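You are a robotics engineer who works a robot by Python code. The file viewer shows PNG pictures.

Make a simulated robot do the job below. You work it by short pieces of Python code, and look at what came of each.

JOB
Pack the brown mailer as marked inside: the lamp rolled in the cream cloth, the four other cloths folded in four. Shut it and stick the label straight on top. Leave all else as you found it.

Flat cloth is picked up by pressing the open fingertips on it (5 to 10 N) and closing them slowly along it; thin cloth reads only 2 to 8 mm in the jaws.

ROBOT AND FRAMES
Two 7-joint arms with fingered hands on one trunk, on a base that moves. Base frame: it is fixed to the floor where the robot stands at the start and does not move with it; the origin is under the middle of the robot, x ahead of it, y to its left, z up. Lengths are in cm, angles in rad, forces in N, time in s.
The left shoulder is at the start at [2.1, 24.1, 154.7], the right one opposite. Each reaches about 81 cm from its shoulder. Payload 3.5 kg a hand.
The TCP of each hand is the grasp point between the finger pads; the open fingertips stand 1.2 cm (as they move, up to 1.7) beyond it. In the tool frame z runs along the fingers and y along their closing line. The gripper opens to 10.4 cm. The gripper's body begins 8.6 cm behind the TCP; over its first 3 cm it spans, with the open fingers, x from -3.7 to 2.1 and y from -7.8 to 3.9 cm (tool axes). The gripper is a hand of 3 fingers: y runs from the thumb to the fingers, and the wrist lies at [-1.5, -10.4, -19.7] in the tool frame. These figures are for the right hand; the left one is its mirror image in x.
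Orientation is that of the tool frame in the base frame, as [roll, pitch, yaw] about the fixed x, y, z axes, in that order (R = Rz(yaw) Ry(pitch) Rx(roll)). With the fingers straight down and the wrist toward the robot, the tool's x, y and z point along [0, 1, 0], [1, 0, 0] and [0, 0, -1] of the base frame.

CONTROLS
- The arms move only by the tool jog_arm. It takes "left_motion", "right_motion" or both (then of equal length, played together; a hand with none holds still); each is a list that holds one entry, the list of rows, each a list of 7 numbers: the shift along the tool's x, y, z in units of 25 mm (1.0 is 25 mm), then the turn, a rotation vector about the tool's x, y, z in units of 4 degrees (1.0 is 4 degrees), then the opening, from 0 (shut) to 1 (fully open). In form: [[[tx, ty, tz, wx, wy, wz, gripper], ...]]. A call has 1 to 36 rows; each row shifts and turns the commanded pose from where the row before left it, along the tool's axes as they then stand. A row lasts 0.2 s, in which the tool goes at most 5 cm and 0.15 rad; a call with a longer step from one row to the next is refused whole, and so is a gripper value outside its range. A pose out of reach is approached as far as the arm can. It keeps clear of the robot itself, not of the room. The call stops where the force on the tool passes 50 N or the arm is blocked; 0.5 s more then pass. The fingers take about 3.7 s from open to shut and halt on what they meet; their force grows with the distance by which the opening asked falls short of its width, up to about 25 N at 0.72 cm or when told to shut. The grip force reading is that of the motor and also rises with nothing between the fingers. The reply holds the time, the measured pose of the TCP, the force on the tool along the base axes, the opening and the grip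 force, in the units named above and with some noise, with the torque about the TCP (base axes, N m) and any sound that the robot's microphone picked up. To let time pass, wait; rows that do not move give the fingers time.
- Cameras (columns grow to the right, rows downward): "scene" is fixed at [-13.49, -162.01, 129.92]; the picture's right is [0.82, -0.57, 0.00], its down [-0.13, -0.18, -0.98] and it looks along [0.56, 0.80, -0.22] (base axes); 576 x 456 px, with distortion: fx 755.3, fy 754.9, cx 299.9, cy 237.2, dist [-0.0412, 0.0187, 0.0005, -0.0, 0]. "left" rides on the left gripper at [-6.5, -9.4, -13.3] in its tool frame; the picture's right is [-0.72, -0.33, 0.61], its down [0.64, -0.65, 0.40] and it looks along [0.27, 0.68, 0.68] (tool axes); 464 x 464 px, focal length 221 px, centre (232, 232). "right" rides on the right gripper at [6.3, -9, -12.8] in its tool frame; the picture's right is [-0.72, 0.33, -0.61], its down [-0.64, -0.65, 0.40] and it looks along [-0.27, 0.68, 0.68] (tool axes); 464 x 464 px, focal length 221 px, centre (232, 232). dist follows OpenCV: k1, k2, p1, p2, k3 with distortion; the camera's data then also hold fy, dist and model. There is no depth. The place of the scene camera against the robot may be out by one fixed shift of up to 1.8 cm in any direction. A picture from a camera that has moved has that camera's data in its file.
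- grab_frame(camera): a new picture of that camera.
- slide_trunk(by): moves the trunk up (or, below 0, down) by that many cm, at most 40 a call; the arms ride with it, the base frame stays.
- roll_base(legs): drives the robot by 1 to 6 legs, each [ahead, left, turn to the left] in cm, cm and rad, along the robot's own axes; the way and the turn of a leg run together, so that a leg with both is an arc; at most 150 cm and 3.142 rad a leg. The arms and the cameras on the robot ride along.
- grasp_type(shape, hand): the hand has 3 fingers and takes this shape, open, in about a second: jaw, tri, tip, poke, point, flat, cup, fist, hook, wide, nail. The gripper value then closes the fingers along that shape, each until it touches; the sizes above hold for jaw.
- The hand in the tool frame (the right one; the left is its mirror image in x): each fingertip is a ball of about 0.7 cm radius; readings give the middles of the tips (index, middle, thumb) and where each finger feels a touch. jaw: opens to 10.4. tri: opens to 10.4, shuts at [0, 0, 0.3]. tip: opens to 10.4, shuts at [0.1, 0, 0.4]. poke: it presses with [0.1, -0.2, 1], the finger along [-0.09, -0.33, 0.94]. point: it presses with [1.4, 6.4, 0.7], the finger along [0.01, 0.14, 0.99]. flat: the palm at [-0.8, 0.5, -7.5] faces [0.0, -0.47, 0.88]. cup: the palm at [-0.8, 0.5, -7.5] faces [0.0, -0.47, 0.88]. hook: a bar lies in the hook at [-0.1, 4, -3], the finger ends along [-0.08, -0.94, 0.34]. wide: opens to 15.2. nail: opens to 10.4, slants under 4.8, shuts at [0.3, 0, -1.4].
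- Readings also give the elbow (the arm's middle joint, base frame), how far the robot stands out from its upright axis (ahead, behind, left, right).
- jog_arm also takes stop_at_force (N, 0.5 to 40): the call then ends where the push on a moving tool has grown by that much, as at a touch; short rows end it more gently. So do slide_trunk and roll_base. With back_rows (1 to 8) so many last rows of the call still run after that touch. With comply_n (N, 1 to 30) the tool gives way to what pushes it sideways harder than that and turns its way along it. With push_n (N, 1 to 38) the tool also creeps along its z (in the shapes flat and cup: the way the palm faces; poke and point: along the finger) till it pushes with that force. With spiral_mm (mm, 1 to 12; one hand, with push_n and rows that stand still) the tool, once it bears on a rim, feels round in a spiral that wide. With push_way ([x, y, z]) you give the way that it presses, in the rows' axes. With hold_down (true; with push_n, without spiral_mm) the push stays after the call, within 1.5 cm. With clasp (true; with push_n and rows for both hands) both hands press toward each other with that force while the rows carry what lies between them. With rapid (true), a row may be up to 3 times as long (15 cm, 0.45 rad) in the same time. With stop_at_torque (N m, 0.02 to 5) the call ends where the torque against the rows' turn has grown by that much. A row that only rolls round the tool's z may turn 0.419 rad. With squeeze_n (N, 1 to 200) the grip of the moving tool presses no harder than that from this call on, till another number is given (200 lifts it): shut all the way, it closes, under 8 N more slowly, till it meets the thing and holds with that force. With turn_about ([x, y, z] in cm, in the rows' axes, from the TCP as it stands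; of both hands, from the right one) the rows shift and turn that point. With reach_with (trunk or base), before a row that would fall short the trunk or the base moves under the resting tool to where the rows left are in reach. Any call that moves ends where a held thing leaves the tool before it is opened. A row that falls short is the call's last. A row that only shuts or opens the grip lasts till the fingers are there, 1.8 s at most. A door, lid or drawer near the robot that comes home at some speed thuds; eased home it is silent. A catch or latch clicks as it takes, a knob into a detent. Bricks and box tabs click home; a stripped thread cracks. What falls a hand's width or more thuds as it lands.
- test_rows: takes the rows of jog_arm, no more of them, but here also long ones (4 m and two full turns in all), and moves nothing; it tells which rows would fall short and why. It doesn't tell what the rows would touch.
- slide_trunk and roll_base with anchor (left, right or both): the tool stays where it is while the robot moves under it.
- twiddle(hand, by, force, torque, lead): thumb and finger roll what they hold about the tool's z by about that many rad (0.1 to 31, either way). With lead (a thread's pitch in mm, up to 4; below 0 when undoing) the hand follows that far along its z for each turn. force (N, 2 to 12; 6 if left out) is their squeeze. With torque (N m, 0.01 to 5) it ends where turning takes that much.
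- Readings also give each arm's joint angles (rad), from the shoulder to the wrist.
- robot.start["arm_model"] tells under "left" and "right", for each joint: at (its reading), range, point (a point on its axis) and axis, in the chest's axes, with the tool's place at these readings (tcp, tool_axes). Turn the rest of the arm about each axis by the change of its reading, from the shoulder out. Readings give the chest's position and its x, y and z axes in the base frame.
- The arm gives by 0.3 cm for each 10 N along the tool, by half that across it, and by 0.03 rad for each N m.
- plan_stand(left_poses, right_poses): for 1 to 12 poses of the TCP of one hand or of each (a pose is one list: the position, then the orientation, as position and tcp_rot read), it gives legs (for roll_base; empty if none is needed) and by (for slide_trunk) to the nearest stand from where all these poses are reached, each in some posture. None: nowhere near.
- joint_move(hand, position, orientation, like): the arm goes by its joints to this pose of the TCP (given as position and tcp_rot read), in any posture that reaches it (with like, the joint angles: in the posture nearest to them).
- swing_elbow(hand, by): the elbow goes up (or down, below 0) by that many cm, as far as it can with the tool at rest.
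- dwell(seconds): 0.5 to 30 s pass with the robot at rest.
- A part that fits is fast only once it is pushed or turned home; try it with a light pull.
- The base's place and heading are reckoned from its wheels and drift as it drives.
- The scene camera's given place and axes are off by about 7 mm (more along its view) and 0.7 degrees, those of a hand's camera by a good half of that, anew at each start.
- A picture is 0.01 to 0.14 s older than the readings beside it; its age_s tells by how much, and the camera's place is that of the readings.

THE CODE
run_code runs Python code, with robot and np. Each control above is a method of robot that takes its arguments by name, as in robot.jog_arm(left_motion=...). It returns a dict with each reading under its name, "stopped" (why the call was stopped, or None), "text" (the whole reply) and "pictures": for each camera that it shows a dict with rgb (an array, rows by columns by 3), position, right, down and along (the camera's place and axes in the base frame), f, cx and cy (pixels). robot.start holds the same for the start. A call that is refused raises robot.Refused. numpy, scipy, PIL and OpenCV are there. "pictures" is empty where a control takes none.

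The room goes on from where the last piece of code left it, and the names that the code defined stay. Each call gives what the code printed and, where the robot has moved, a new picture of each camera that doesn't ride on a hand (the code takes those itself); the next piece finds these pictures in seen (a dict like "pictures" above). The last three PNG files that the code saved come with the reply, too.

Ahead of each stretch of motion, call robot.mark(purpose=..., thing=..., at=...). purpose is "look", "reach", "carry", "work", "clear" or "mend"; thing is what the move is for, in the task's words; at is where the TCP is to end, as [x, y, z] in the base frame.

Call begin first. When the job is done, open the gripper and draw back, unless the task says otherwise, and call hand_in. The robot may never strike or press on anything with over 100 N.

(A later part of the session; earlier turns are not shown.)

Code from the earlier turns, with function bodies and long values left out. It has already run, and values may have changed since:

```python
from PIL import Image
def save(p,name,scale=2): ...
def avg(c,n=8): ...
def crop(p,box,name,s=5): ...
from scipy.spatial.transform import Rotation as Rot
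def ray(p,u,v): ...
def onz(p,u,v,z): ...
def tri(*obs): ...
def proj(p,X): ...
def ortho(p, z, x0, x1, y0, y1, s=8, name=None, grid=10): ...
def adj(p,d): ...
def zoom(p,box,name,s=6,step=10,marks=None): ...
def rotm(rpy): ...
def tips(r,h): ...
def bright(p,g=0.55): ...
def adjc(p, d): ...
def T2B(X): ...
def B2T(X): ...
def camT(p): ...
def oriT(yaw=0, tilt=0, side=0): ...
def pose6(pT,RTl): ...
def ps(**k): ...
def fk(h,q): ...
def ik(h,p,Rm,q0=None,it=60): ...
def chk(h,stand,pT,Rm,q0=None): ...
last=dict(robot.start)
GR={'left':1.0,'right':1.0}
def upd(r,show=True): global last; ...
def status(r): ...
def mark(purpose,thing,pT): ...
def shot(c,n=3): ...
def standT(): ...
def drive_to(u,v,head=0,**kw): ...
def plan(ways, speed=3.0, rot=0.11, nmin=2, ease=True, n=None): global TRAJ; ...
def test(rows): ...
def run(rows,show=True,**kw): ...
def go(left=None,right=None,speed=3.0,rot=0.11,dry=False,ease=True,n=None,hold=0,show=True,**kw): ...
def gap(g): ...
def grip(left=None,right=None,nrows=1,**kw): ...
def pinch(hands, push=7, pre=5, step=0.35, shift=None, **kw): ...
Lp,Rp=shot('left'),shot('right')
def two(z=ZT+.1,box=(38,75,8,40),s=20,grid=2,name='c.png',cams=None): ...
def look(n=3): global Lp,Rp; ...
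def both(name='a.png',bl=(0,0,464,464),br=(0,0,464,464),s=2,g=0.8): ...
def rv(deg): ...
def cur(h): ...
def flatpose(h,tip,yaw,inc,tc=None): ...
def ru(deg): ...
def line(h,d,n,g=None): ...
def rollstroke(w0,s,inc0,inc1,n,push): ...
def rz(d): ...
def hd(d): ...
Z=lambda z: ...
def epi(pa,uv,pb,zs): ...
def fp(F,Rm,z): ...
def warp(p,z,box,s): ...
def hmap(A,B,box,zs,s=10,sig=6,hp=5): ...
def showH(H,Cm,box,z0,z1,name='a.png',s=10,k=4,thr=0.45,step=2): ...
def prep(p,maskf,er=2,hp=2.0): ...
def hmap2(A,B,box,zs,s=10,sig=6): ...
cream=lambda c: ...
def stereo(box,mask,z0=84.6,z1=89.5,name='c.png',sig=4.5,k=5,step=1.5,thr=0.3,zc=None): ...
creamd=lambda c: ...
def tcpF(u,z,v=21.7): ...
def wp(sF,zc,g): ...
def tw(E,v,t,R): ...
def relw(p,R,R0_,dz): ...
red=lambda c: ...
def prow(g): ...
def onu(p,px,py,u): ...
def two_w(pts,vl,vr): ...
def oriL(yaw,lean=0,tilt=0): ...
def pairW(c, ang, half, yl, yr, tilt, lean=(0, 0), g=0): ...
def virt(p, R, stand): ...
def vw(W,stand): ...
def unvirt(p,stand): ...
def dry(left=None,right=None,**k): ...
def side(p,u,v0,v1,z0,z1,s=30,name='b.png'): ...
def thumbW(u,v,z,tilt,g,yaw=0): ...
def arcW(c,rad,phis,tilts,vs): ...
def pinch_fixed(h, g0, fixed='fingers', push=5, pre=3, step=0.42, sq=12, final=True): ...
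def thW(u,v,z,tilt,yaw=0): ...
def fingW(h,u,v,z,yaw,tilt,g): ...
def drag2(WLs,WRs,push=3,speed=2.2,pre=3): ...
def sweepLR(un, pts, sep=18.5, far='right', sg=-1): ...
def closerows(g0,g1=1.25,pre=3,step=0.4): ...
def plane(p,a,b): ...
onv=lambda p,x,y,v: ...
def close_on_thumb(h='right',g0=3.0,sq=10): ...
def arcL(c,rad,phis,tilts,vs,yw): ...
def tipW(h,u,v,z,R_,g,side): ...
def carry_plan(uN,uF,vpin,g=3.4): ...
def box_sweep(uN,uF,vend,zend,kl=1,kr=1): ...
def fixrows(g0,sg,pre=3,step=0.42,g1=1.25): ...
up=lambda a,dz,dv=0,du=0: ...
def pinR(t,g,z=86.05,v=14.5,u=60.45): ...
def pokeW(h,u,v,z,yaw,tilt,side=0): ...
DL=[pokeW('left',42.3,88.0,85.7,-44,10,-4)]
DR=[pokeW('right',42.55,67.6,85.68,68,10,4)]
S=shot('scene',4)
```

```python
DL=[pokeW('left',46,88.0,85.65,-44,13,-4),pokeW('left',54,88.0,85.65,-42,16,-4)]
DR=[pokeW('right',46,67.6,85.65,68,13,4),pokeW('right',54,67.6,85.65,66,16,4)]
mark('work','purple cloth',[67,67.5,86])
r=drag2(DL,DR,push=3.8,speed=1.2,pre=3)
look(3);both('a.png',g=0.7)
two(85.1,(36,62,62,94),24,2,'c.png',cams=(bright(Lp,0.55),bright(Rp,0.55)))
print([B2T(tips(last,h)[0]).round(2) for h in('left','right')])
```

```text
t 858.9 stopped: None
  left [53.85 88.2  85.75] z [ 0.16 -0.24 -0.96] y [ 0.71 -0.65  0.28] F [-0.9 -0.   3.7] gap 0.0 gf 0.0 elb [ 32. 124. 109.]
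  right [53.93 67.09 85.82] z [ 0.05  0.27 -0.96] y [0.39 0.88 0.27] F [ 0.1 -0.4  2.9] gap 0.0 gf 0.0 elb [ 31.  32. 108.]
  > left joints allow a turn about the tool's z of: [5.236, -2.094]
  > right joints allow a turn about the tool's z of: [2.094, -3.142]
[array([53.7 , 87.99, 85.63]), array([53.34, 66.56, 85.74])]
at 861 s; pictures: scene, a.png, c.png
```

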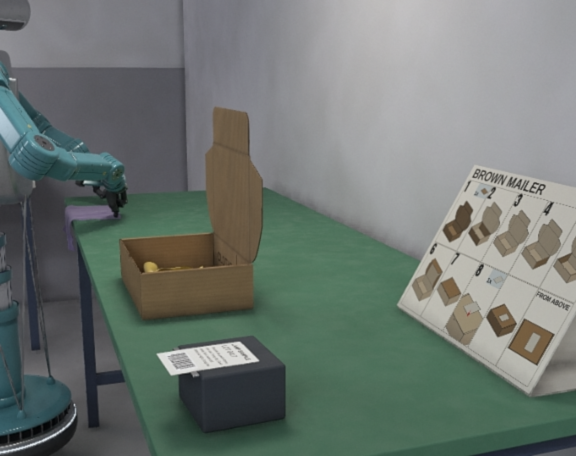

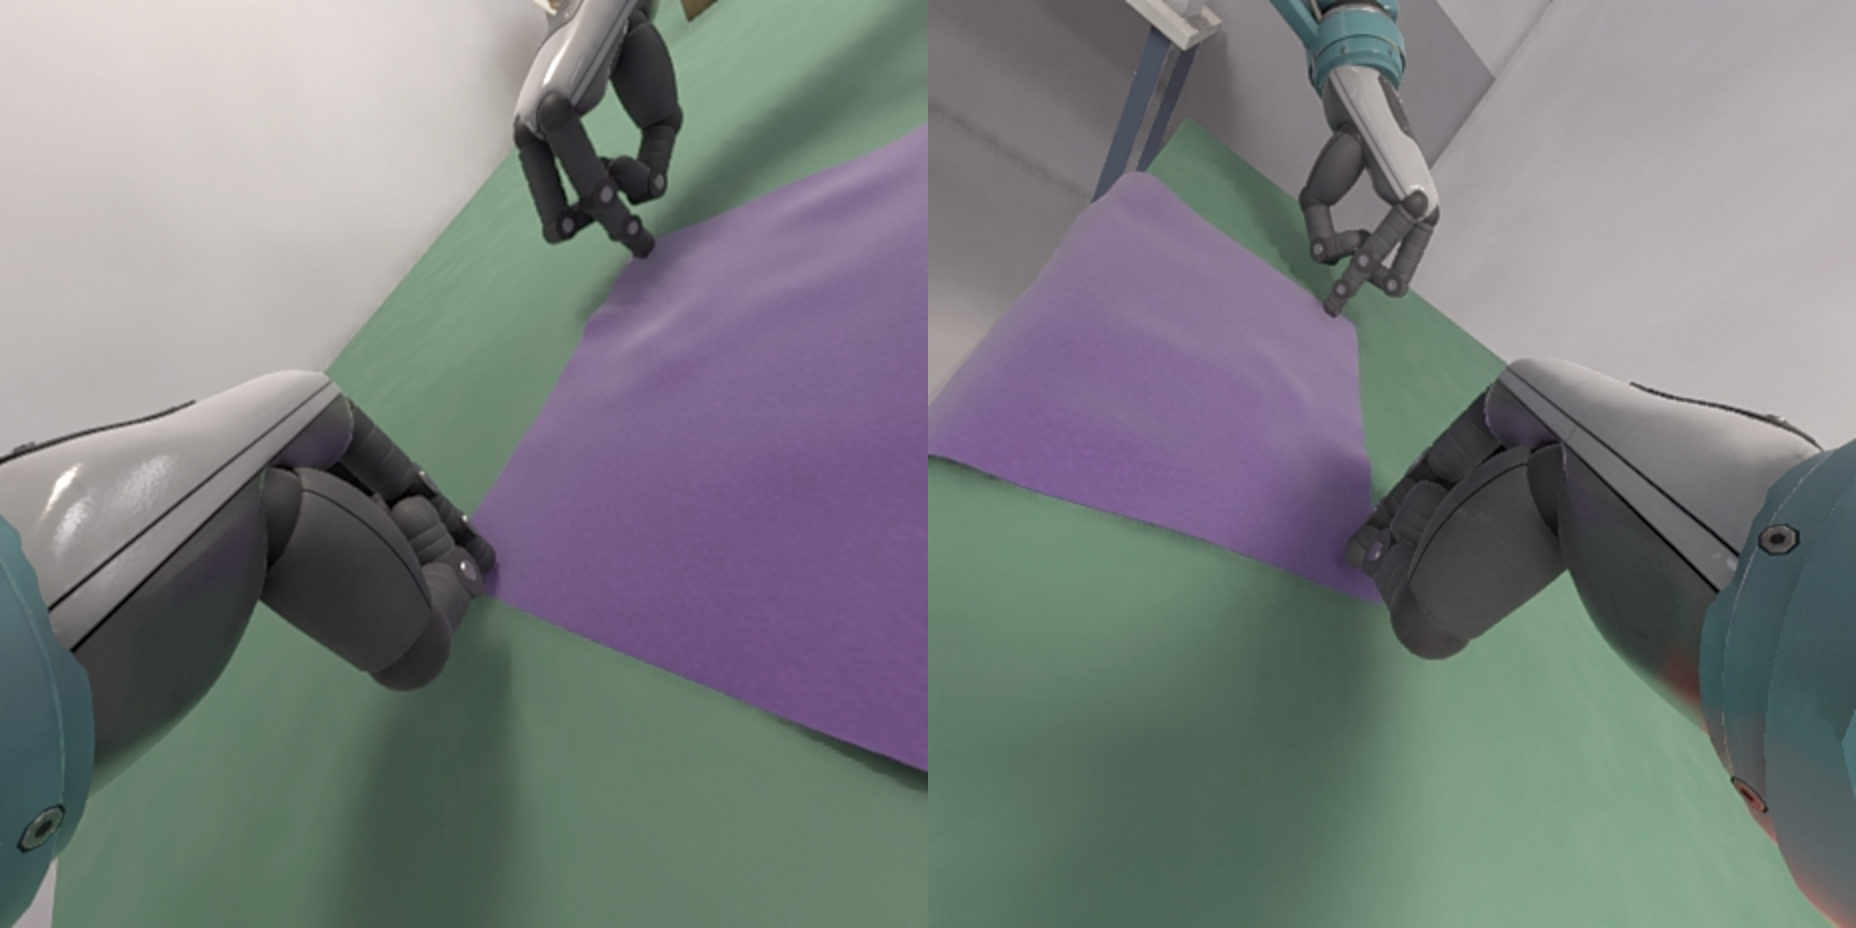

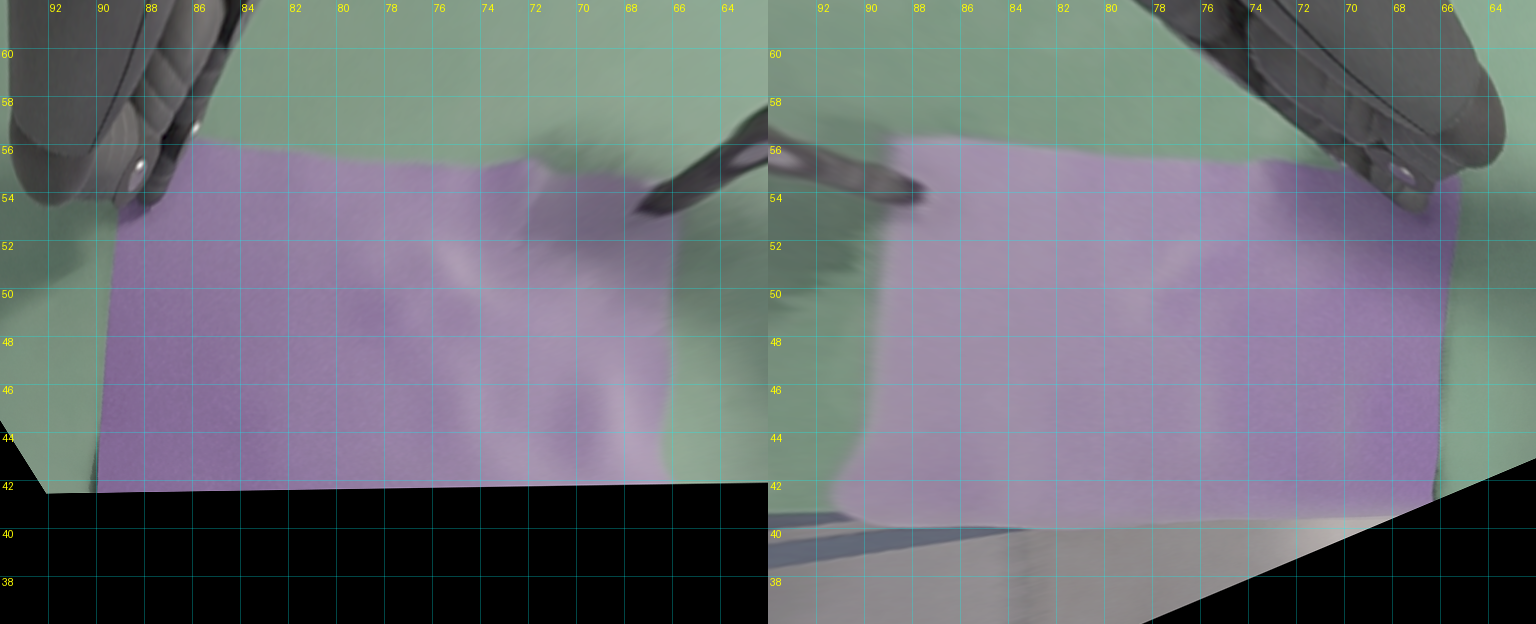

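```python
DL=[pokeW('left',66.6,87.9,85.63,-44,18,-4)]
DR=[pokeW('right',67.9,67.7,85.68,62,18,4)]
print(dry(DL,DR))
r=drag2(DL,DR,push=3.2,speed=1.6,pre=2)
print([B2T(tips(last,h)[0]).round(2) for h in('left','right')])
pl=B2T(tips(last,'left')[0]);pr=B2T(tips(last,'right')[0])
mark('clear','purple cloth',[64,67,94])
WL=[pokeW('left',pl[0]+0.2,pl[1],88.2,-44,16,-4),pokeW('left',56,88.5,94,-55,5,0)]
WR=[pokeW('right',pr[0]+0.4,pr[1]+0.6,88.2,62,16,4),pokeW('right',65.5,67.5,94,72,5,0)]
r=go(left=WL,right=WR,speed=2.2)
look(4);both('a.png',g=0.7)
two(85.1,(38,74,60,96),20,2,'c.png',cams=(bright(Lp,0.55),bright(Rp,0.55)))
```

```text
OK
t 863.8 stopped: None
  left [66.61 88.23 85.92] z [ 0.18 -0.26 -0.95] y [ 0.68 -0.66  0.31] F [-0.4 -0.1  2. ] gap 0.0 gf 0.1 elb [ 40. 120. 113.]
  right [67.85 67.19 85.76] z [ 0.08  0.31 -0.95] y [0.45 0.84 0.31] F [-0.6 -0.1  3.9] gap 0.0 gf 0.1 elb [ 38.  40. 107.]
  > left joints allow a turn about the tool's z of: [5.236, -3.665]
  > right joints allow a turn about the tool's z of: [0.175, -1.047]
[array([66.65, 87.99, 85.69]), array([67.15, 66.63, 85.83])]
t 866.0 stopped: None
  left [56.08 88.88 94.28] z [ 0.05 -0.07 -1.  ] y [ 0.57 -0.82  0.09] F [ 0.3 -0.4 -0.7] gap 0.0 gf 0.0 elb [ 39. 124. 120.]
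  right [65.53 67.23 94.44] z [ 0.03  0.08 -1.  ] y [0.31 0.95 0.09] F [ 1.1 -0.8 -0.4] gap 0.0 gf 0.1 elb [ 41.  38. 112.]
  > left joints allow a turn about the tool's z of: [0.175, -2.443]
  > right joints allow a turn about the tool's z of: [2.094, -2.269]
at 866 s; pictures: scene, a.png, c.png
```

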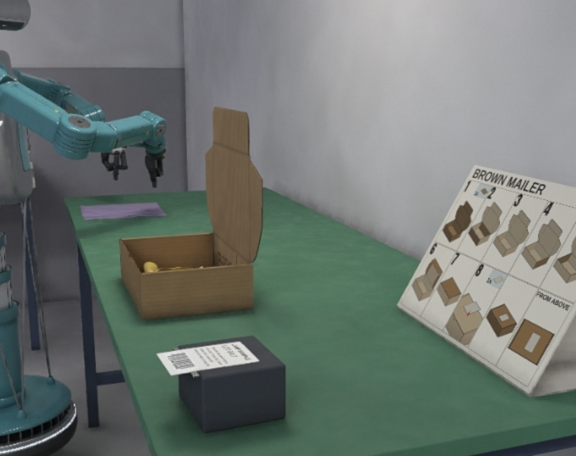

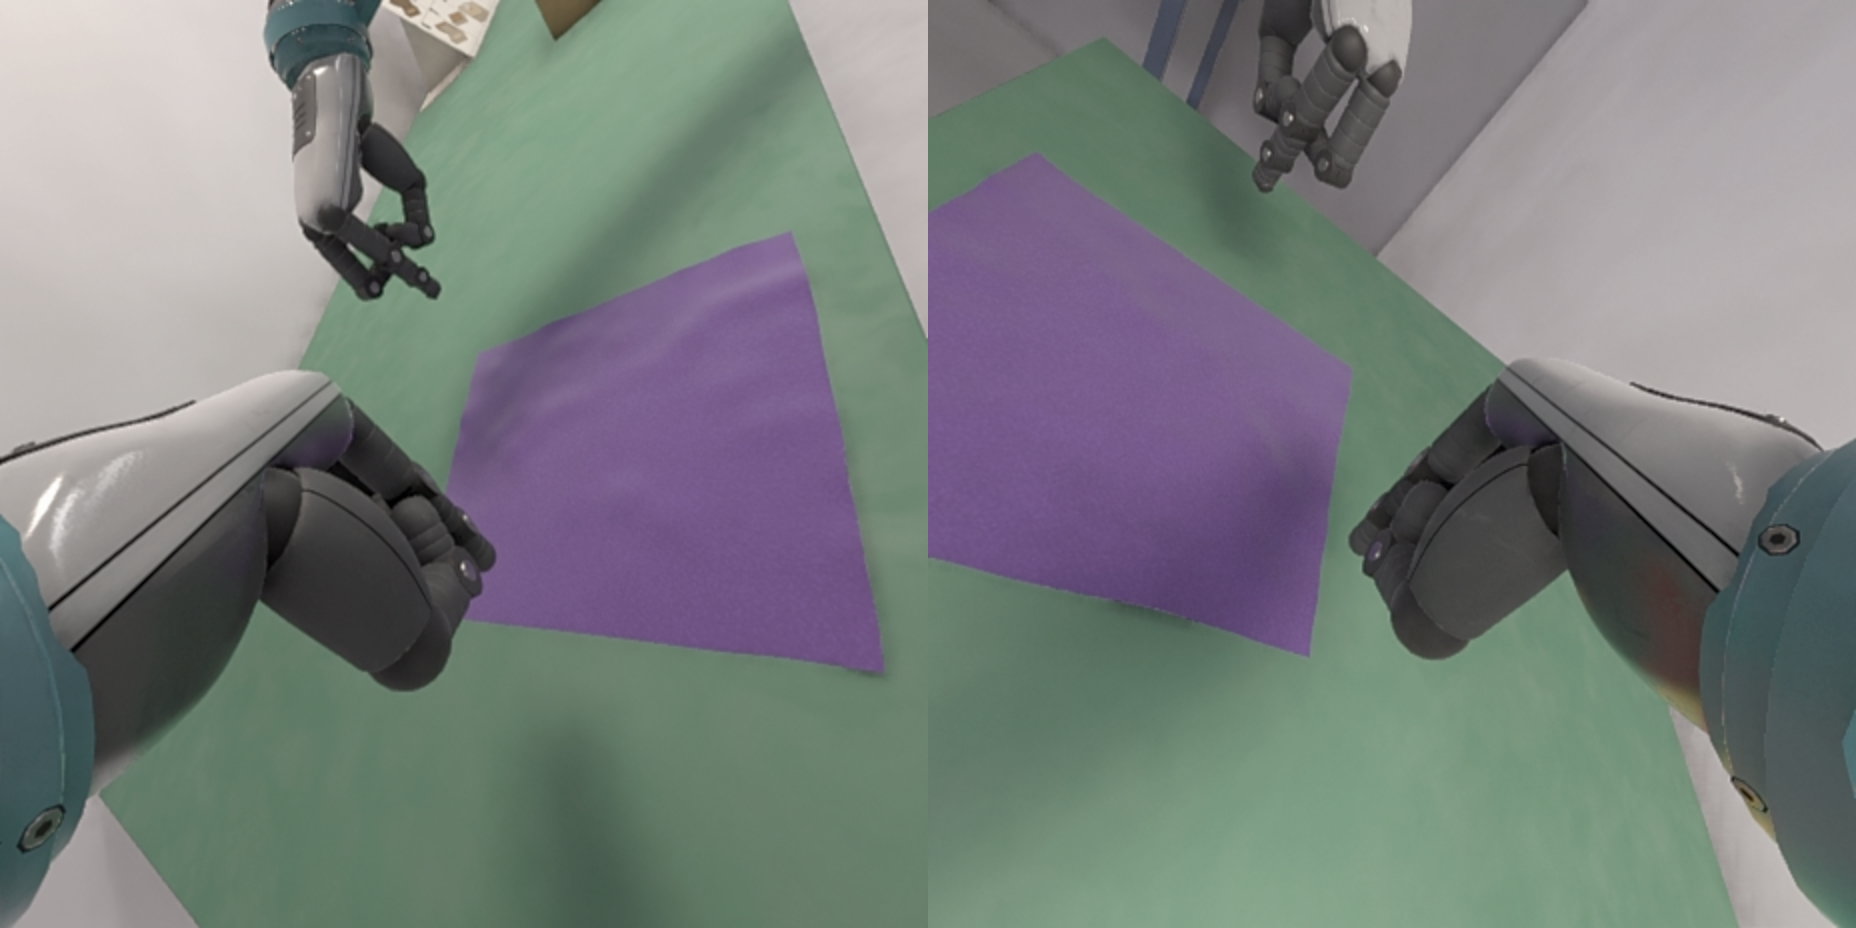

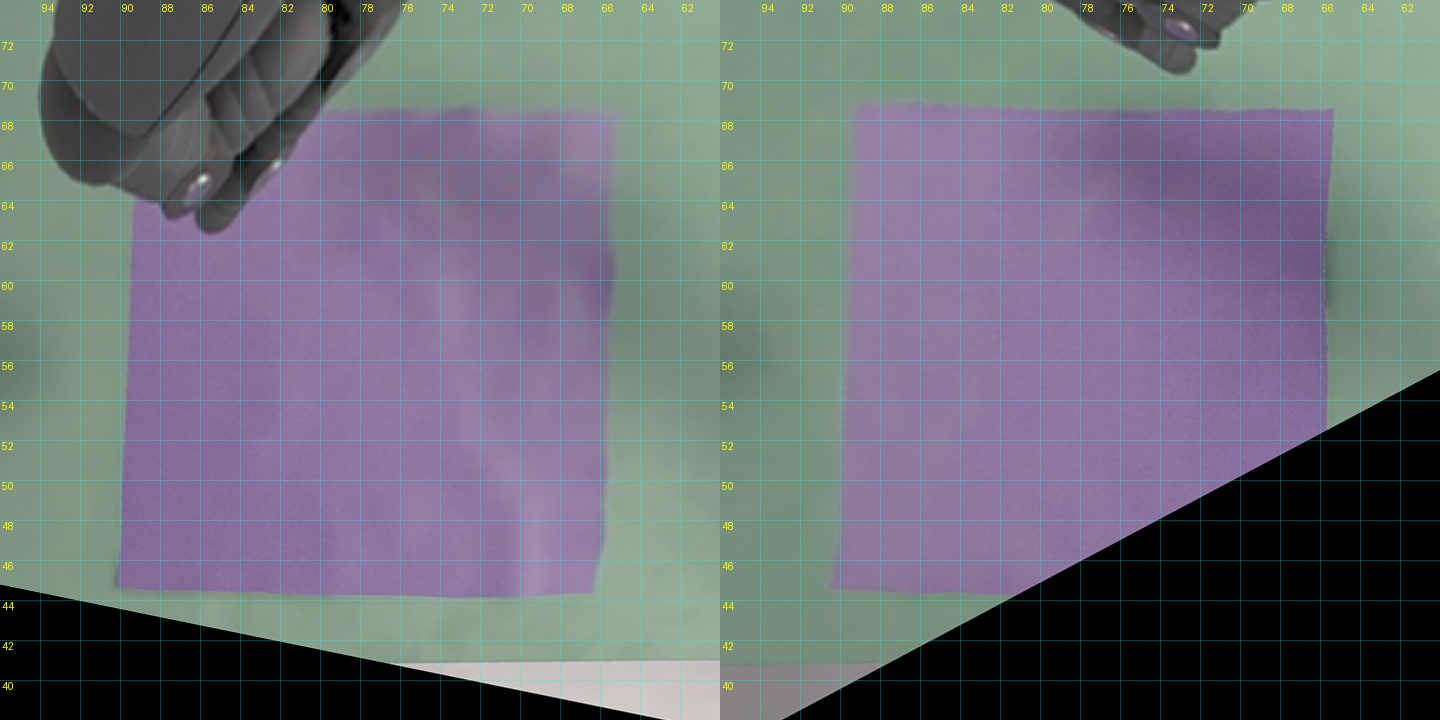

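```python
mark('reach','purple cloth',[65.5,77.4,86.4])
for h in('left','right'):
    r=upd(robot.grasp_type(shape='jaw',hand=h),False);GR[h]=1.0
WL=[([50,82.5,91.5],oriL(-78,2,0.3),gap(7)),([47.4,78.2,88.6],oriL(-89,2,0.2),gap(5.5)),([47.3,78.0,86.45],oriL(-89,2,0.2),gap(5.5))]
WR=[([65.6,73,91.5],oriL(84,2,0.5),gap(7)),([65.5,77.2,88.6],oriL(91,2,0.5),gap(5.5)),([65.5,77.4,86.45],oriL(91,2,0.5),gap(5.5))]
print(dry(WL,WR))
r=go(left=WL,right=WR,speed=2.2,hold=1)
look(3);two(85.1,(38,74,60,96),20,2,'c.png',cams=(bright(Lp,0.55),bright(Rp,0.55)))
print([B2T(x).round(2) for x in tips(last,'left')],[B2T(x).round(2) for x in tips(last,'right')])
```

```text
OK
t 871.3 stopped: None
  left [47.29 77.93 86.38] z [ 0.04 -0.   -1.  ] y [ 0.02 -1.    0.01] F [ 0.8 -0.2 -0.2] gap 5.54 gf 0.0 elb [ 46. 114. 116.]
  right [65.48 77.33 86.47] z [ 0.04  0.01 -1.  ] y [-0.02  1.    0.01] F [ 0.8 -0.5  0.1] gap 5.43 gf 0.1 elb [ 45.  49. 110.]
  > left joints allow a turn about the tool's z of: [0.175, -1.92]
  > right joints allow a turn about the tool's z of: [2.793, -0.524]
[array([46.7 , 74.61, 86.03]), array([48.46, 74.56, 86.06]), array([47.22, 81.5 , 86.05])] [array([64.86, 80.77, 86.08]), array([66.58, 80.72, 86.11]), array([65.57, 73.87, 86.19])]
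at 871 s; pictures: scene, c.png
```

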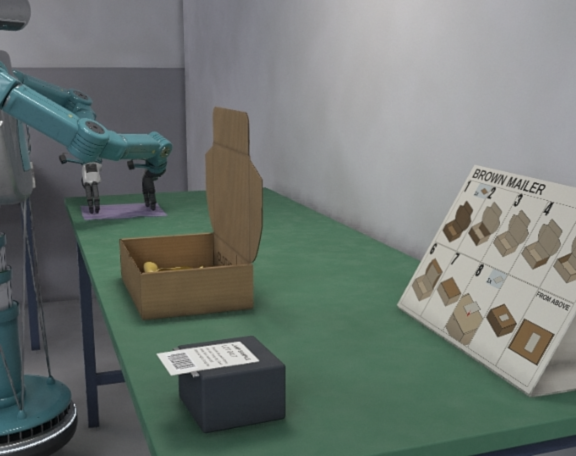

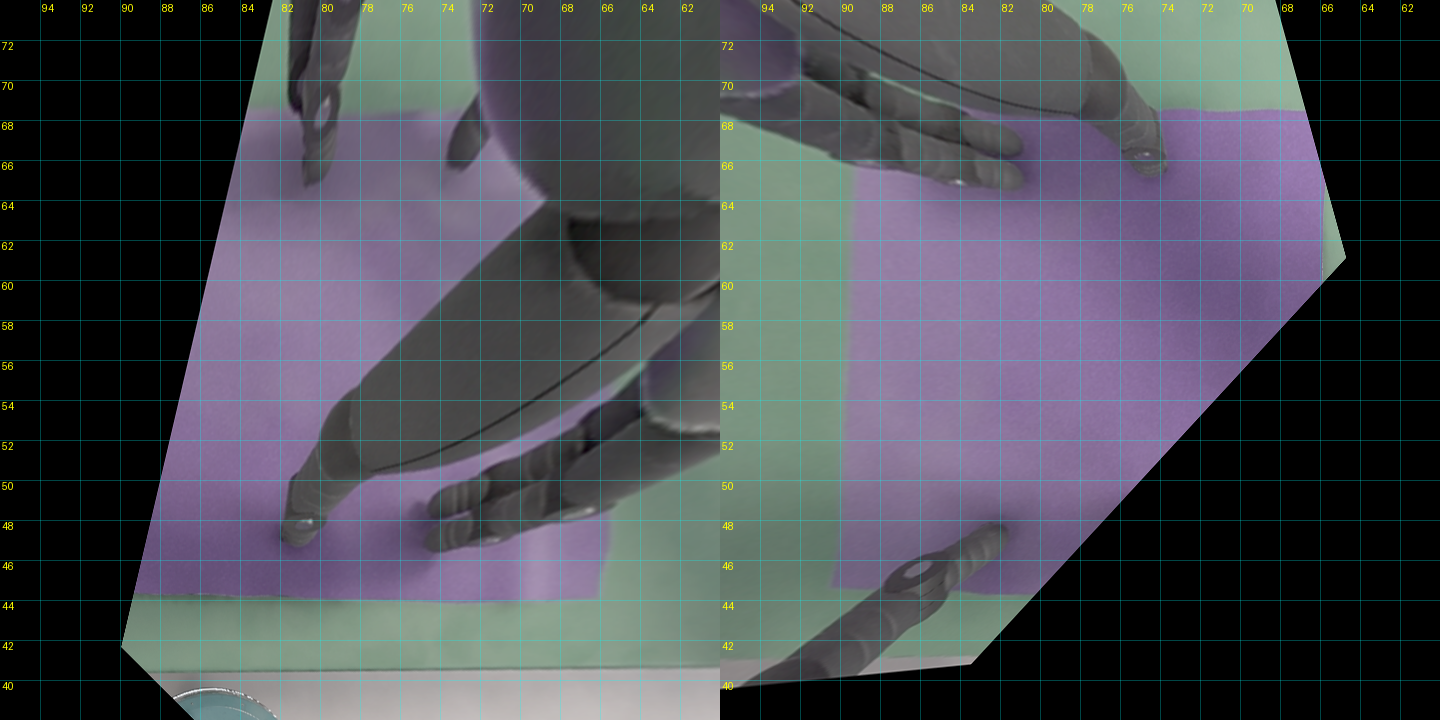

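```python
mark('work','purple cloth',cur('right')[0])
r=run({'left':closerows(5.5,pre=4),'right':closerows(5.5,pre=4)},push_n=6.5,squeeze_n=12)
look(3);both('a.png',g=0.65);two(85.1,(38,74,60,96),20,2,'c.png',cams=(bright(Lp,0.55),bright(Rp,0.55)))
```

```text
t 875.5 stopped: stopped in row 9 (right hand): the held thing left the tool; the commanded pose is now the measured one
  left [47.27 77.79 85.99] z [ 0.04 -0.01 -1.  ] y [ 0.02 -1.    0.01] F [1.1 0.2 2.7] gap 2.51 gf 4.8 elb [ 46. 114. 116.]
  right [65.48 77.6  86.12] z [ 0.04  0.01 -1.  ] y [-0.02  1.    0.01] F [1.2 0.4 3.1] gap 3.67 gf 0.1 elb [ 45.  49. 110.]
  > left_mean force: [0.48, -0.62, 5.72]
  > left_touch: [-, -, [-0.5, -1.82, 1.01]]
  > right_mean force: [0.63, -0.2, 5.65]
  > left joints allow a turn about the tool's z of: [0.175, -1.92]
  > right joints allow a turn about the tool's z of: [2.618, -0.524]
  > stopped in row 9 (right hand): the held thing left the tool; the commanded pose is now the measured one
at 876 s; pictures: scene, a.png, c.png
```

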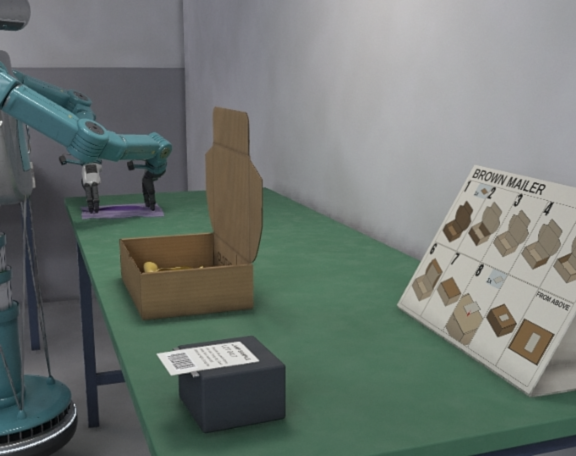

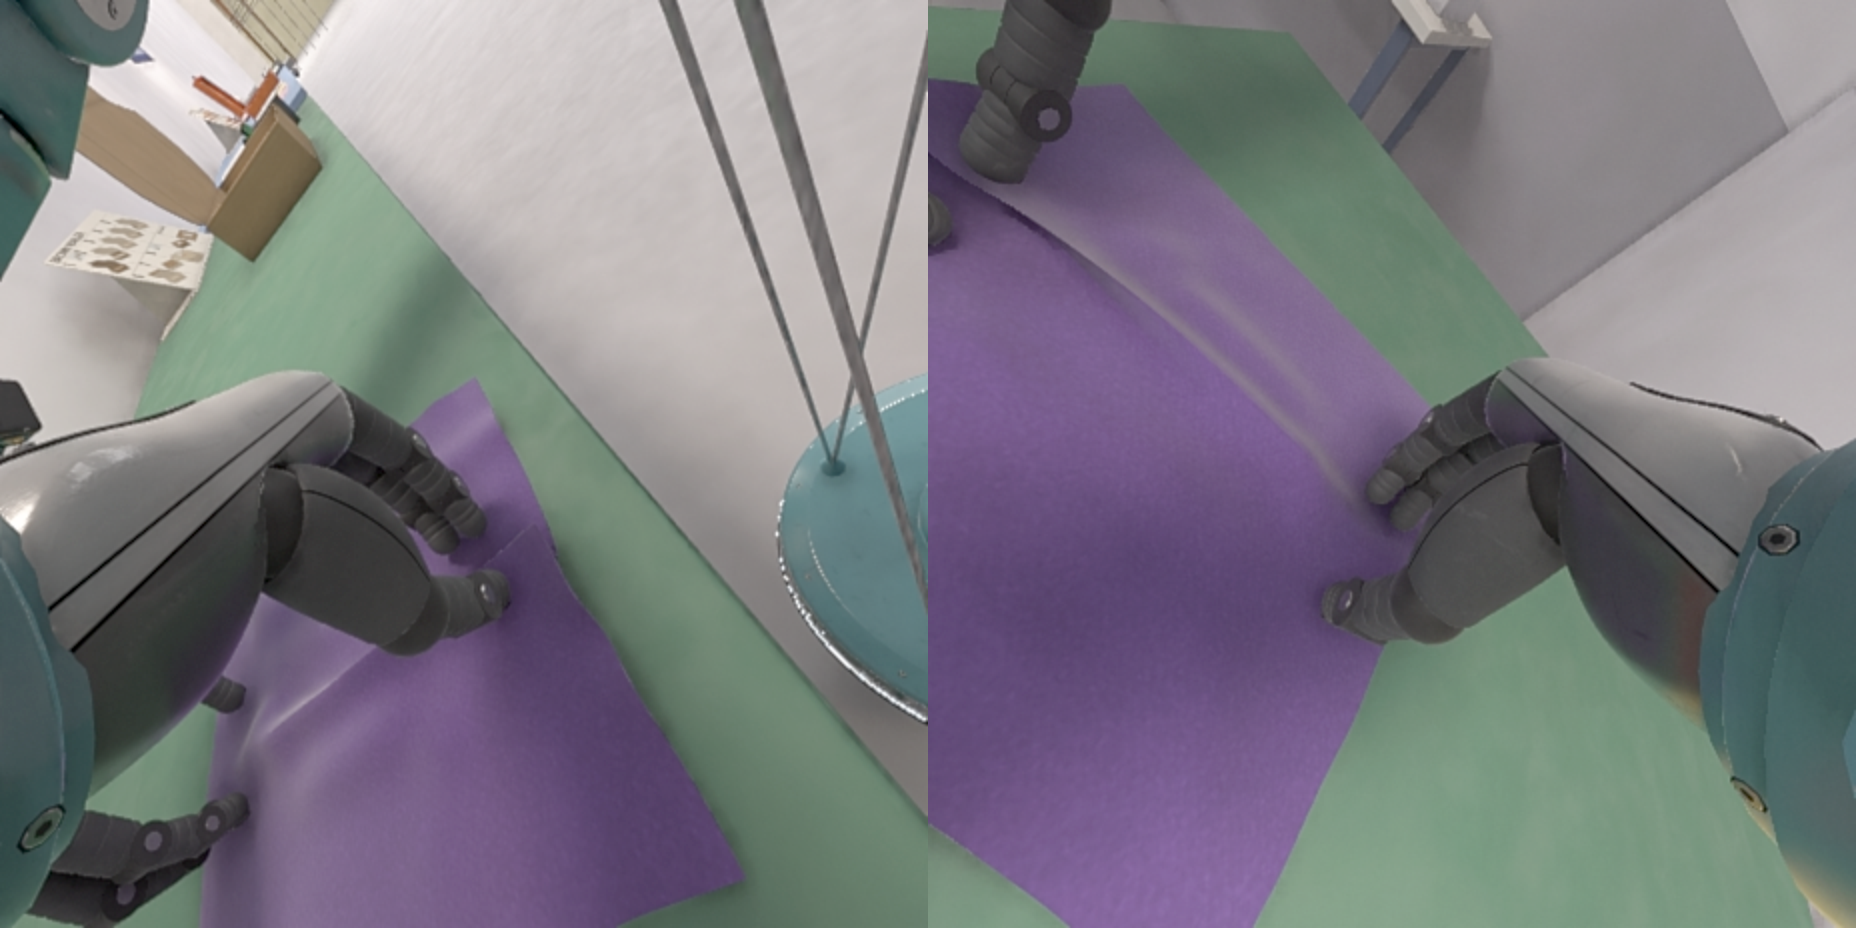

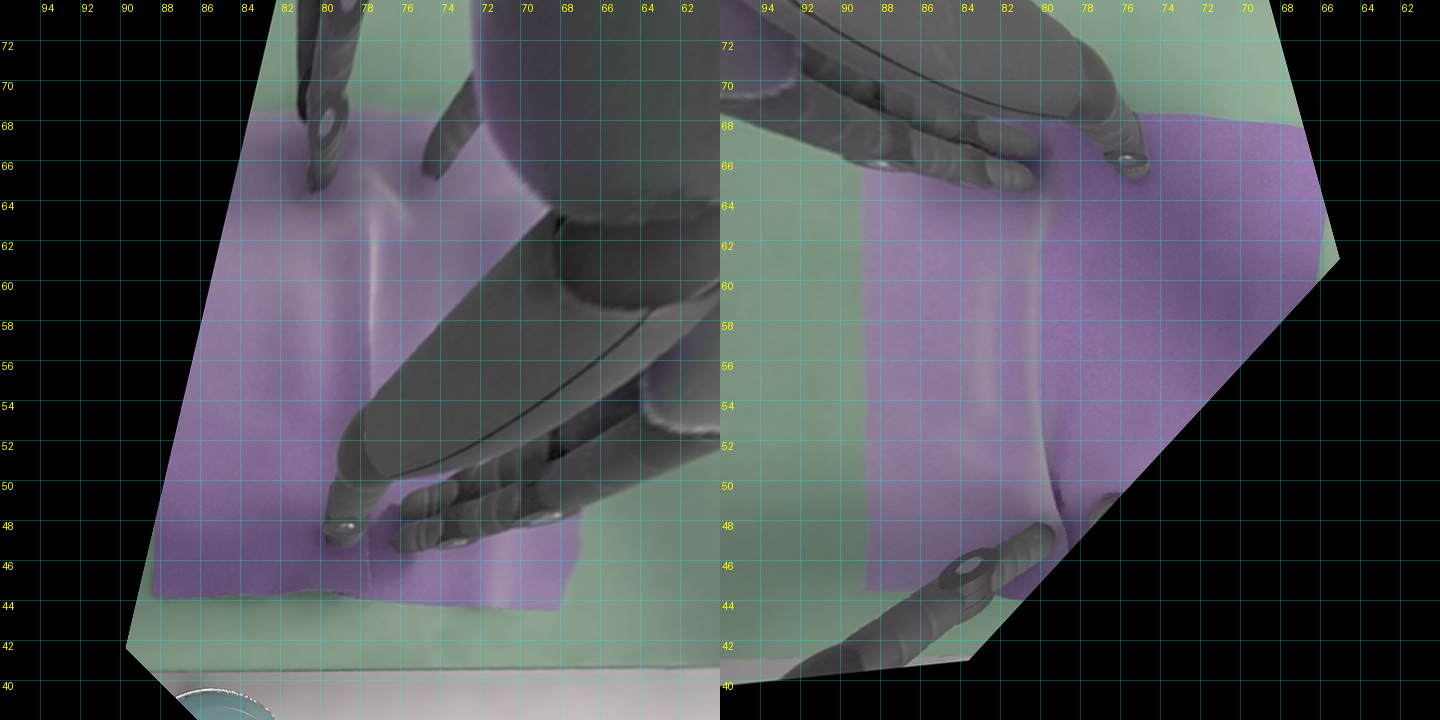

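```python
rl=closerows(2.5,pre=2,step=0.25);rr=closerows(3.7,pre=2)
n=max(len(rl),len(rr));rl=[rl[0]]*(n-len(rl))+rl
# tilt right by +1.5 deg
Rc=cur('right')[1];w=Rot.from_matrix(Rc.T@oriL(91,2,2.0)).as_rotvec();rr[0][3:6]=[float(x) for x in np.degrees(w)/4]
print(len(rl),len(rr),rr[0])
r=run({'left':rl,'right':rr},push_n=6.5,squeeze_n=12)
look(3);both('a.png',(60,160,340,440),(0,60,280,340),3.3,0.6);two(85.1,(38,74,60,96),20,2,'c.png',cams=(bright(Lp,0.55),bright(Rp,0.55)))
print([B2T(x).round(2) for x in tips(last,'left')],[B2T(x).round(2) for x in tips(last,'right')])
```

```text
9 9 [0, 0, 0, -0.2952604387306486, 0.04351467588777916, 0.03694875827695956, 0.3571428571428572]
t 879.3 stopped: None
  left [47.39 77.69 85.74] z [ 0.04 -0.01 -1.  ] y [ 0.02 -1.    0.02] F [ 1.1 -0.7  8.9] gap 1.18 gf 0.0 elb [ 46. 114. 116.]
  right [65.45 77.64 85.87] z [ 0.04  0.03 -1.  ] y [-0.02  1.    0.03] F [0.3 0.6 3.3] gap 1.14 gf 5.4 elb [ 45.  49. 110.]
  > left_mean force: [0.52, -0.64, 6.49]
  > left_touch: [-, -, [-0.44, -1.4, 1.19]]
  > right_mean force: [0.23, -0.41, 5.69]
  > right_touch: [[0.71, 0.54, 0.67], -, -]
  > left joints allow a turn about the tool's z of: [0.175, -1.92]
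  > right joints allow a turn about the tool's z of: [2.618, -0.524]
[array([46.8 , 76.62, 85.8 ]), array([48.56, 76.29, 85.78]), array([47.39, 78.87, 85.99])] [array([64.89, 78.3 , 85.84]), array([66.59, 78.78, 85.94]), array([65.31, 77.35, 86.07])]
at 880 s; pictures: scene, a.png, c.png
```

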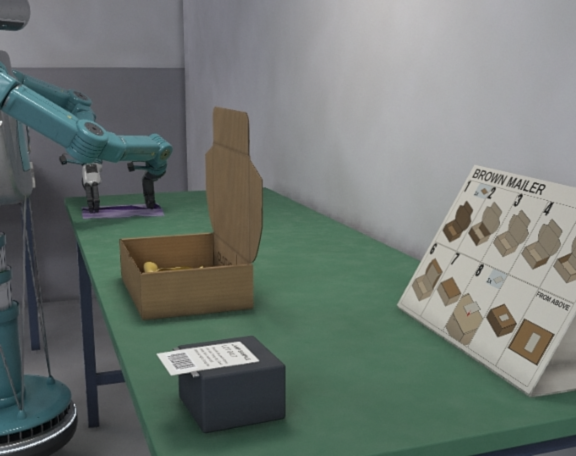

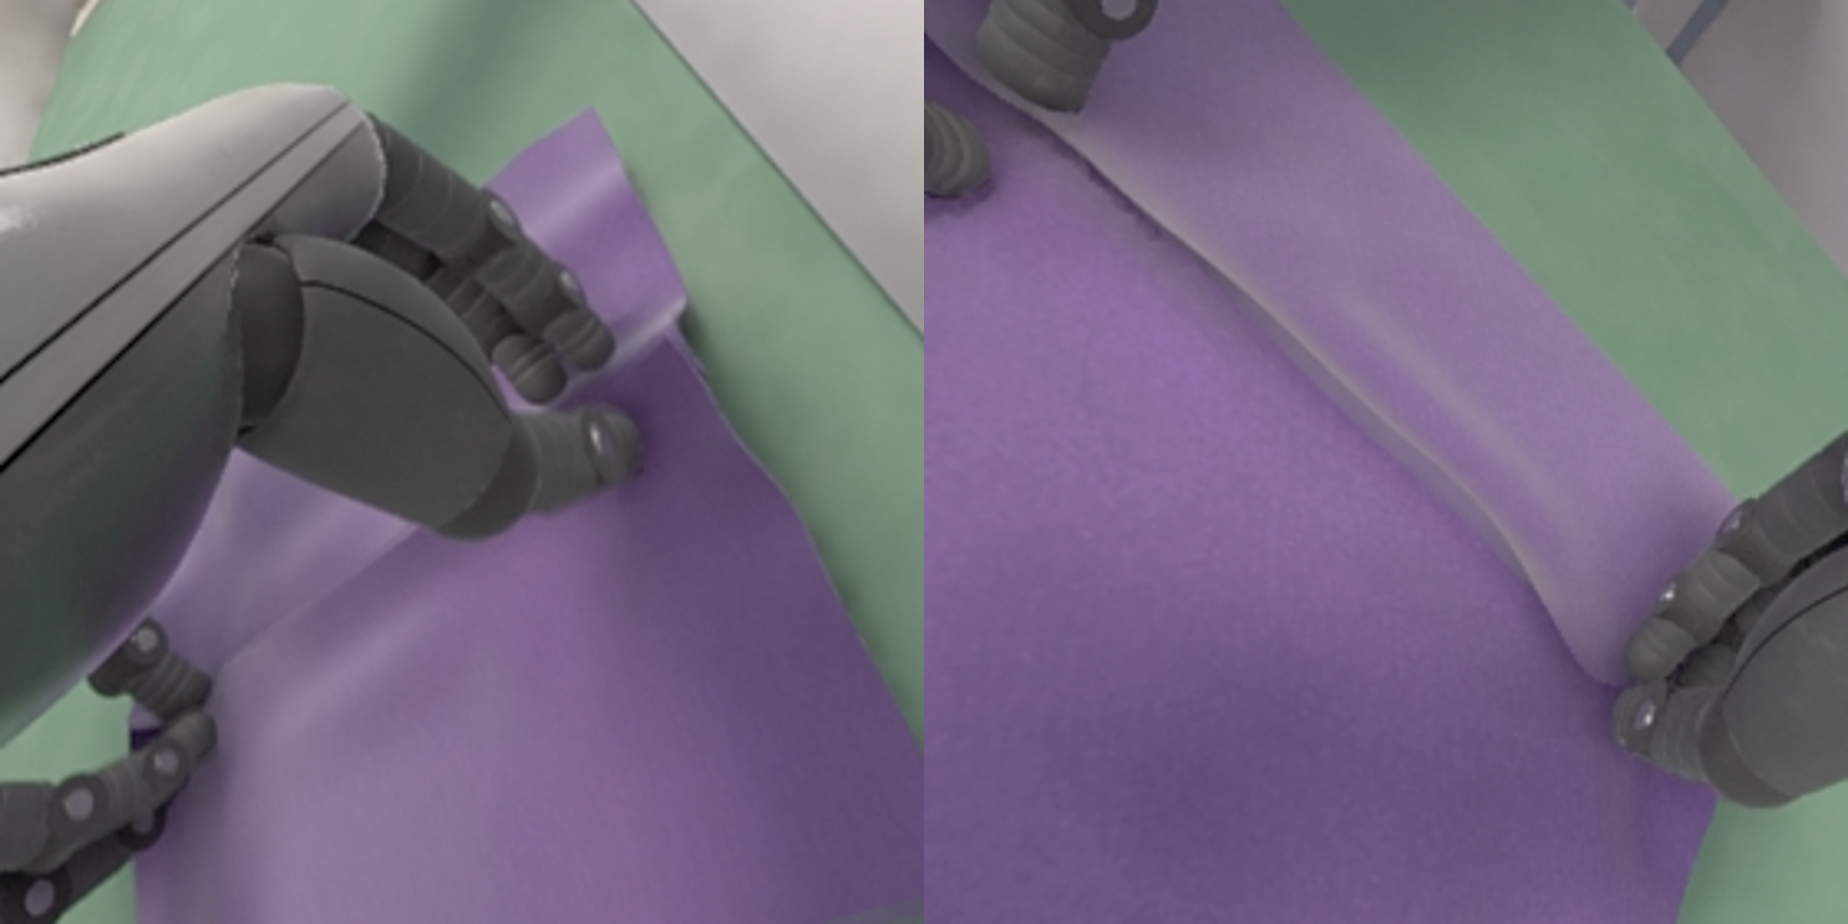

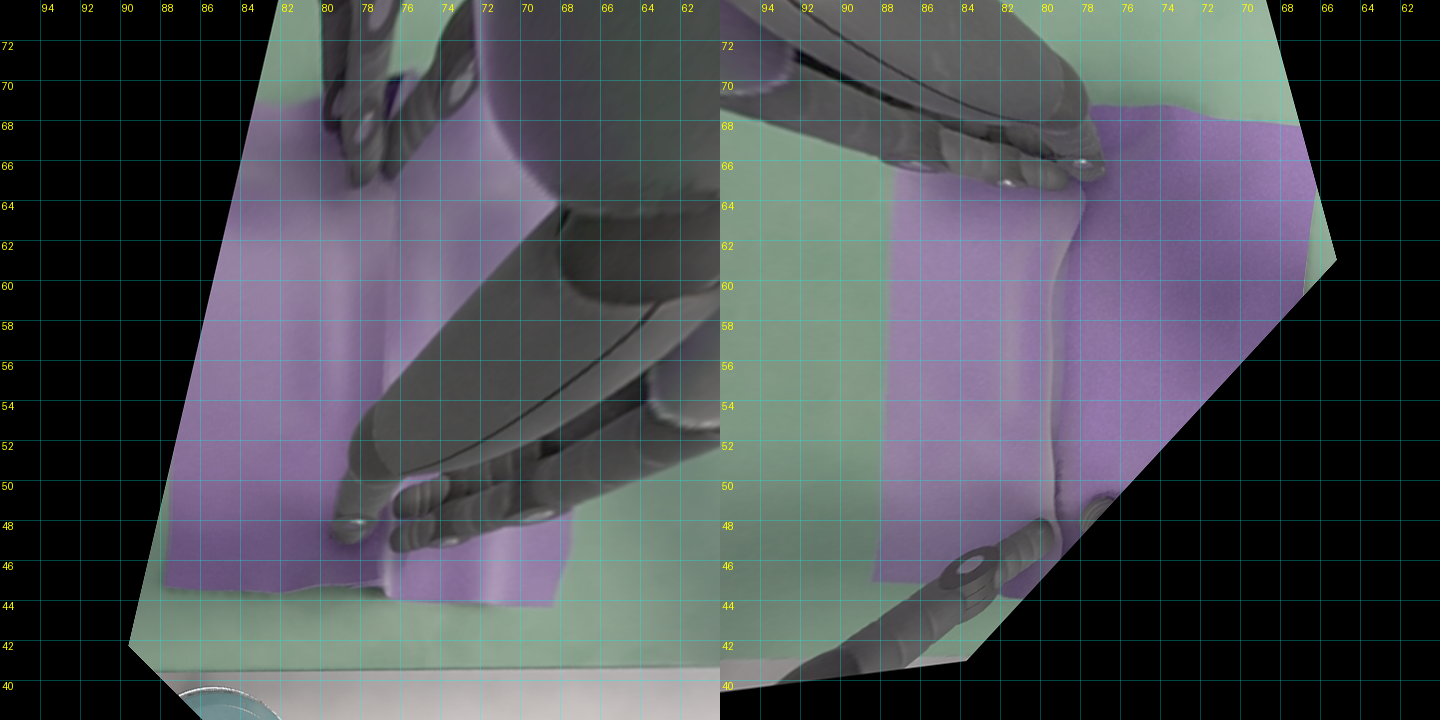

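```python
mark('mend','purple cloth',[47.5,77.5,87.2])
Rl=oriL(-89,2,0.2)
WL=[([47.4,77.7,86.9],Rl,gap(1.6)),([47.5,77.5,87.3],Rl,gap(4.3))]
def pinR(t,g,z,v,u): return tipW('right',u,v,z,oriL(91,2,t),g,'fingers')
WR=[pinR(-5,1.9,86.25,78.9,65.45),pinR(-6,4.2,86.3,79.2,65.45)]
r=go(left=WL,right=WR,speed=1.0,hold=1)
look(5);both('a.png',(60,160,340,440),(0,60,280,340),3.3,0.6);two(85.1,(38,74,60,96),20,2,'c.png',cams=(bright(Lp,0.55),bright(Rp,0.55)))
print([B2T(x).round(2) for x in tips(last,'left')],[B2T(x).round(2) for x in tips(last,'right')])
```

```text
t 882.7 stopped: None
  left [47.45 77.59 87.31] z [ 0.03 -0.   -1.  ] y [ 0.02 -1.    0.  ] F [ 0.9  0.2 -0.7] gap 4.08 gf 0.1 elb [ 46. 114. 117.]
  right [65.54 76.38 86.9 ] z [ 0.03 -0.1  -0.99] y [-0.01  0.99 -0.1 ] F [ 0.7 -0.1 -0.2] gap 4.13 gf 0.0 elb [ 46.  50. 111.]
  > left joints allow a turn about the tool's z of: [3.316, -1.92]
  > right joints allow a turn about the tool's z of: [2.793, -0.524]
[array([46.94, 74.71, 86.86]), array([48.64, 74.73, 86.99]), array([47.44, 80.54, 86.99])] [array([64.91, 79.12, 86.22]), array([66.58, 79.13, 86.25]), array([65.61, 73.49, 86.91])]
at 883 s; pictures: scene, a.png, c.png
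```

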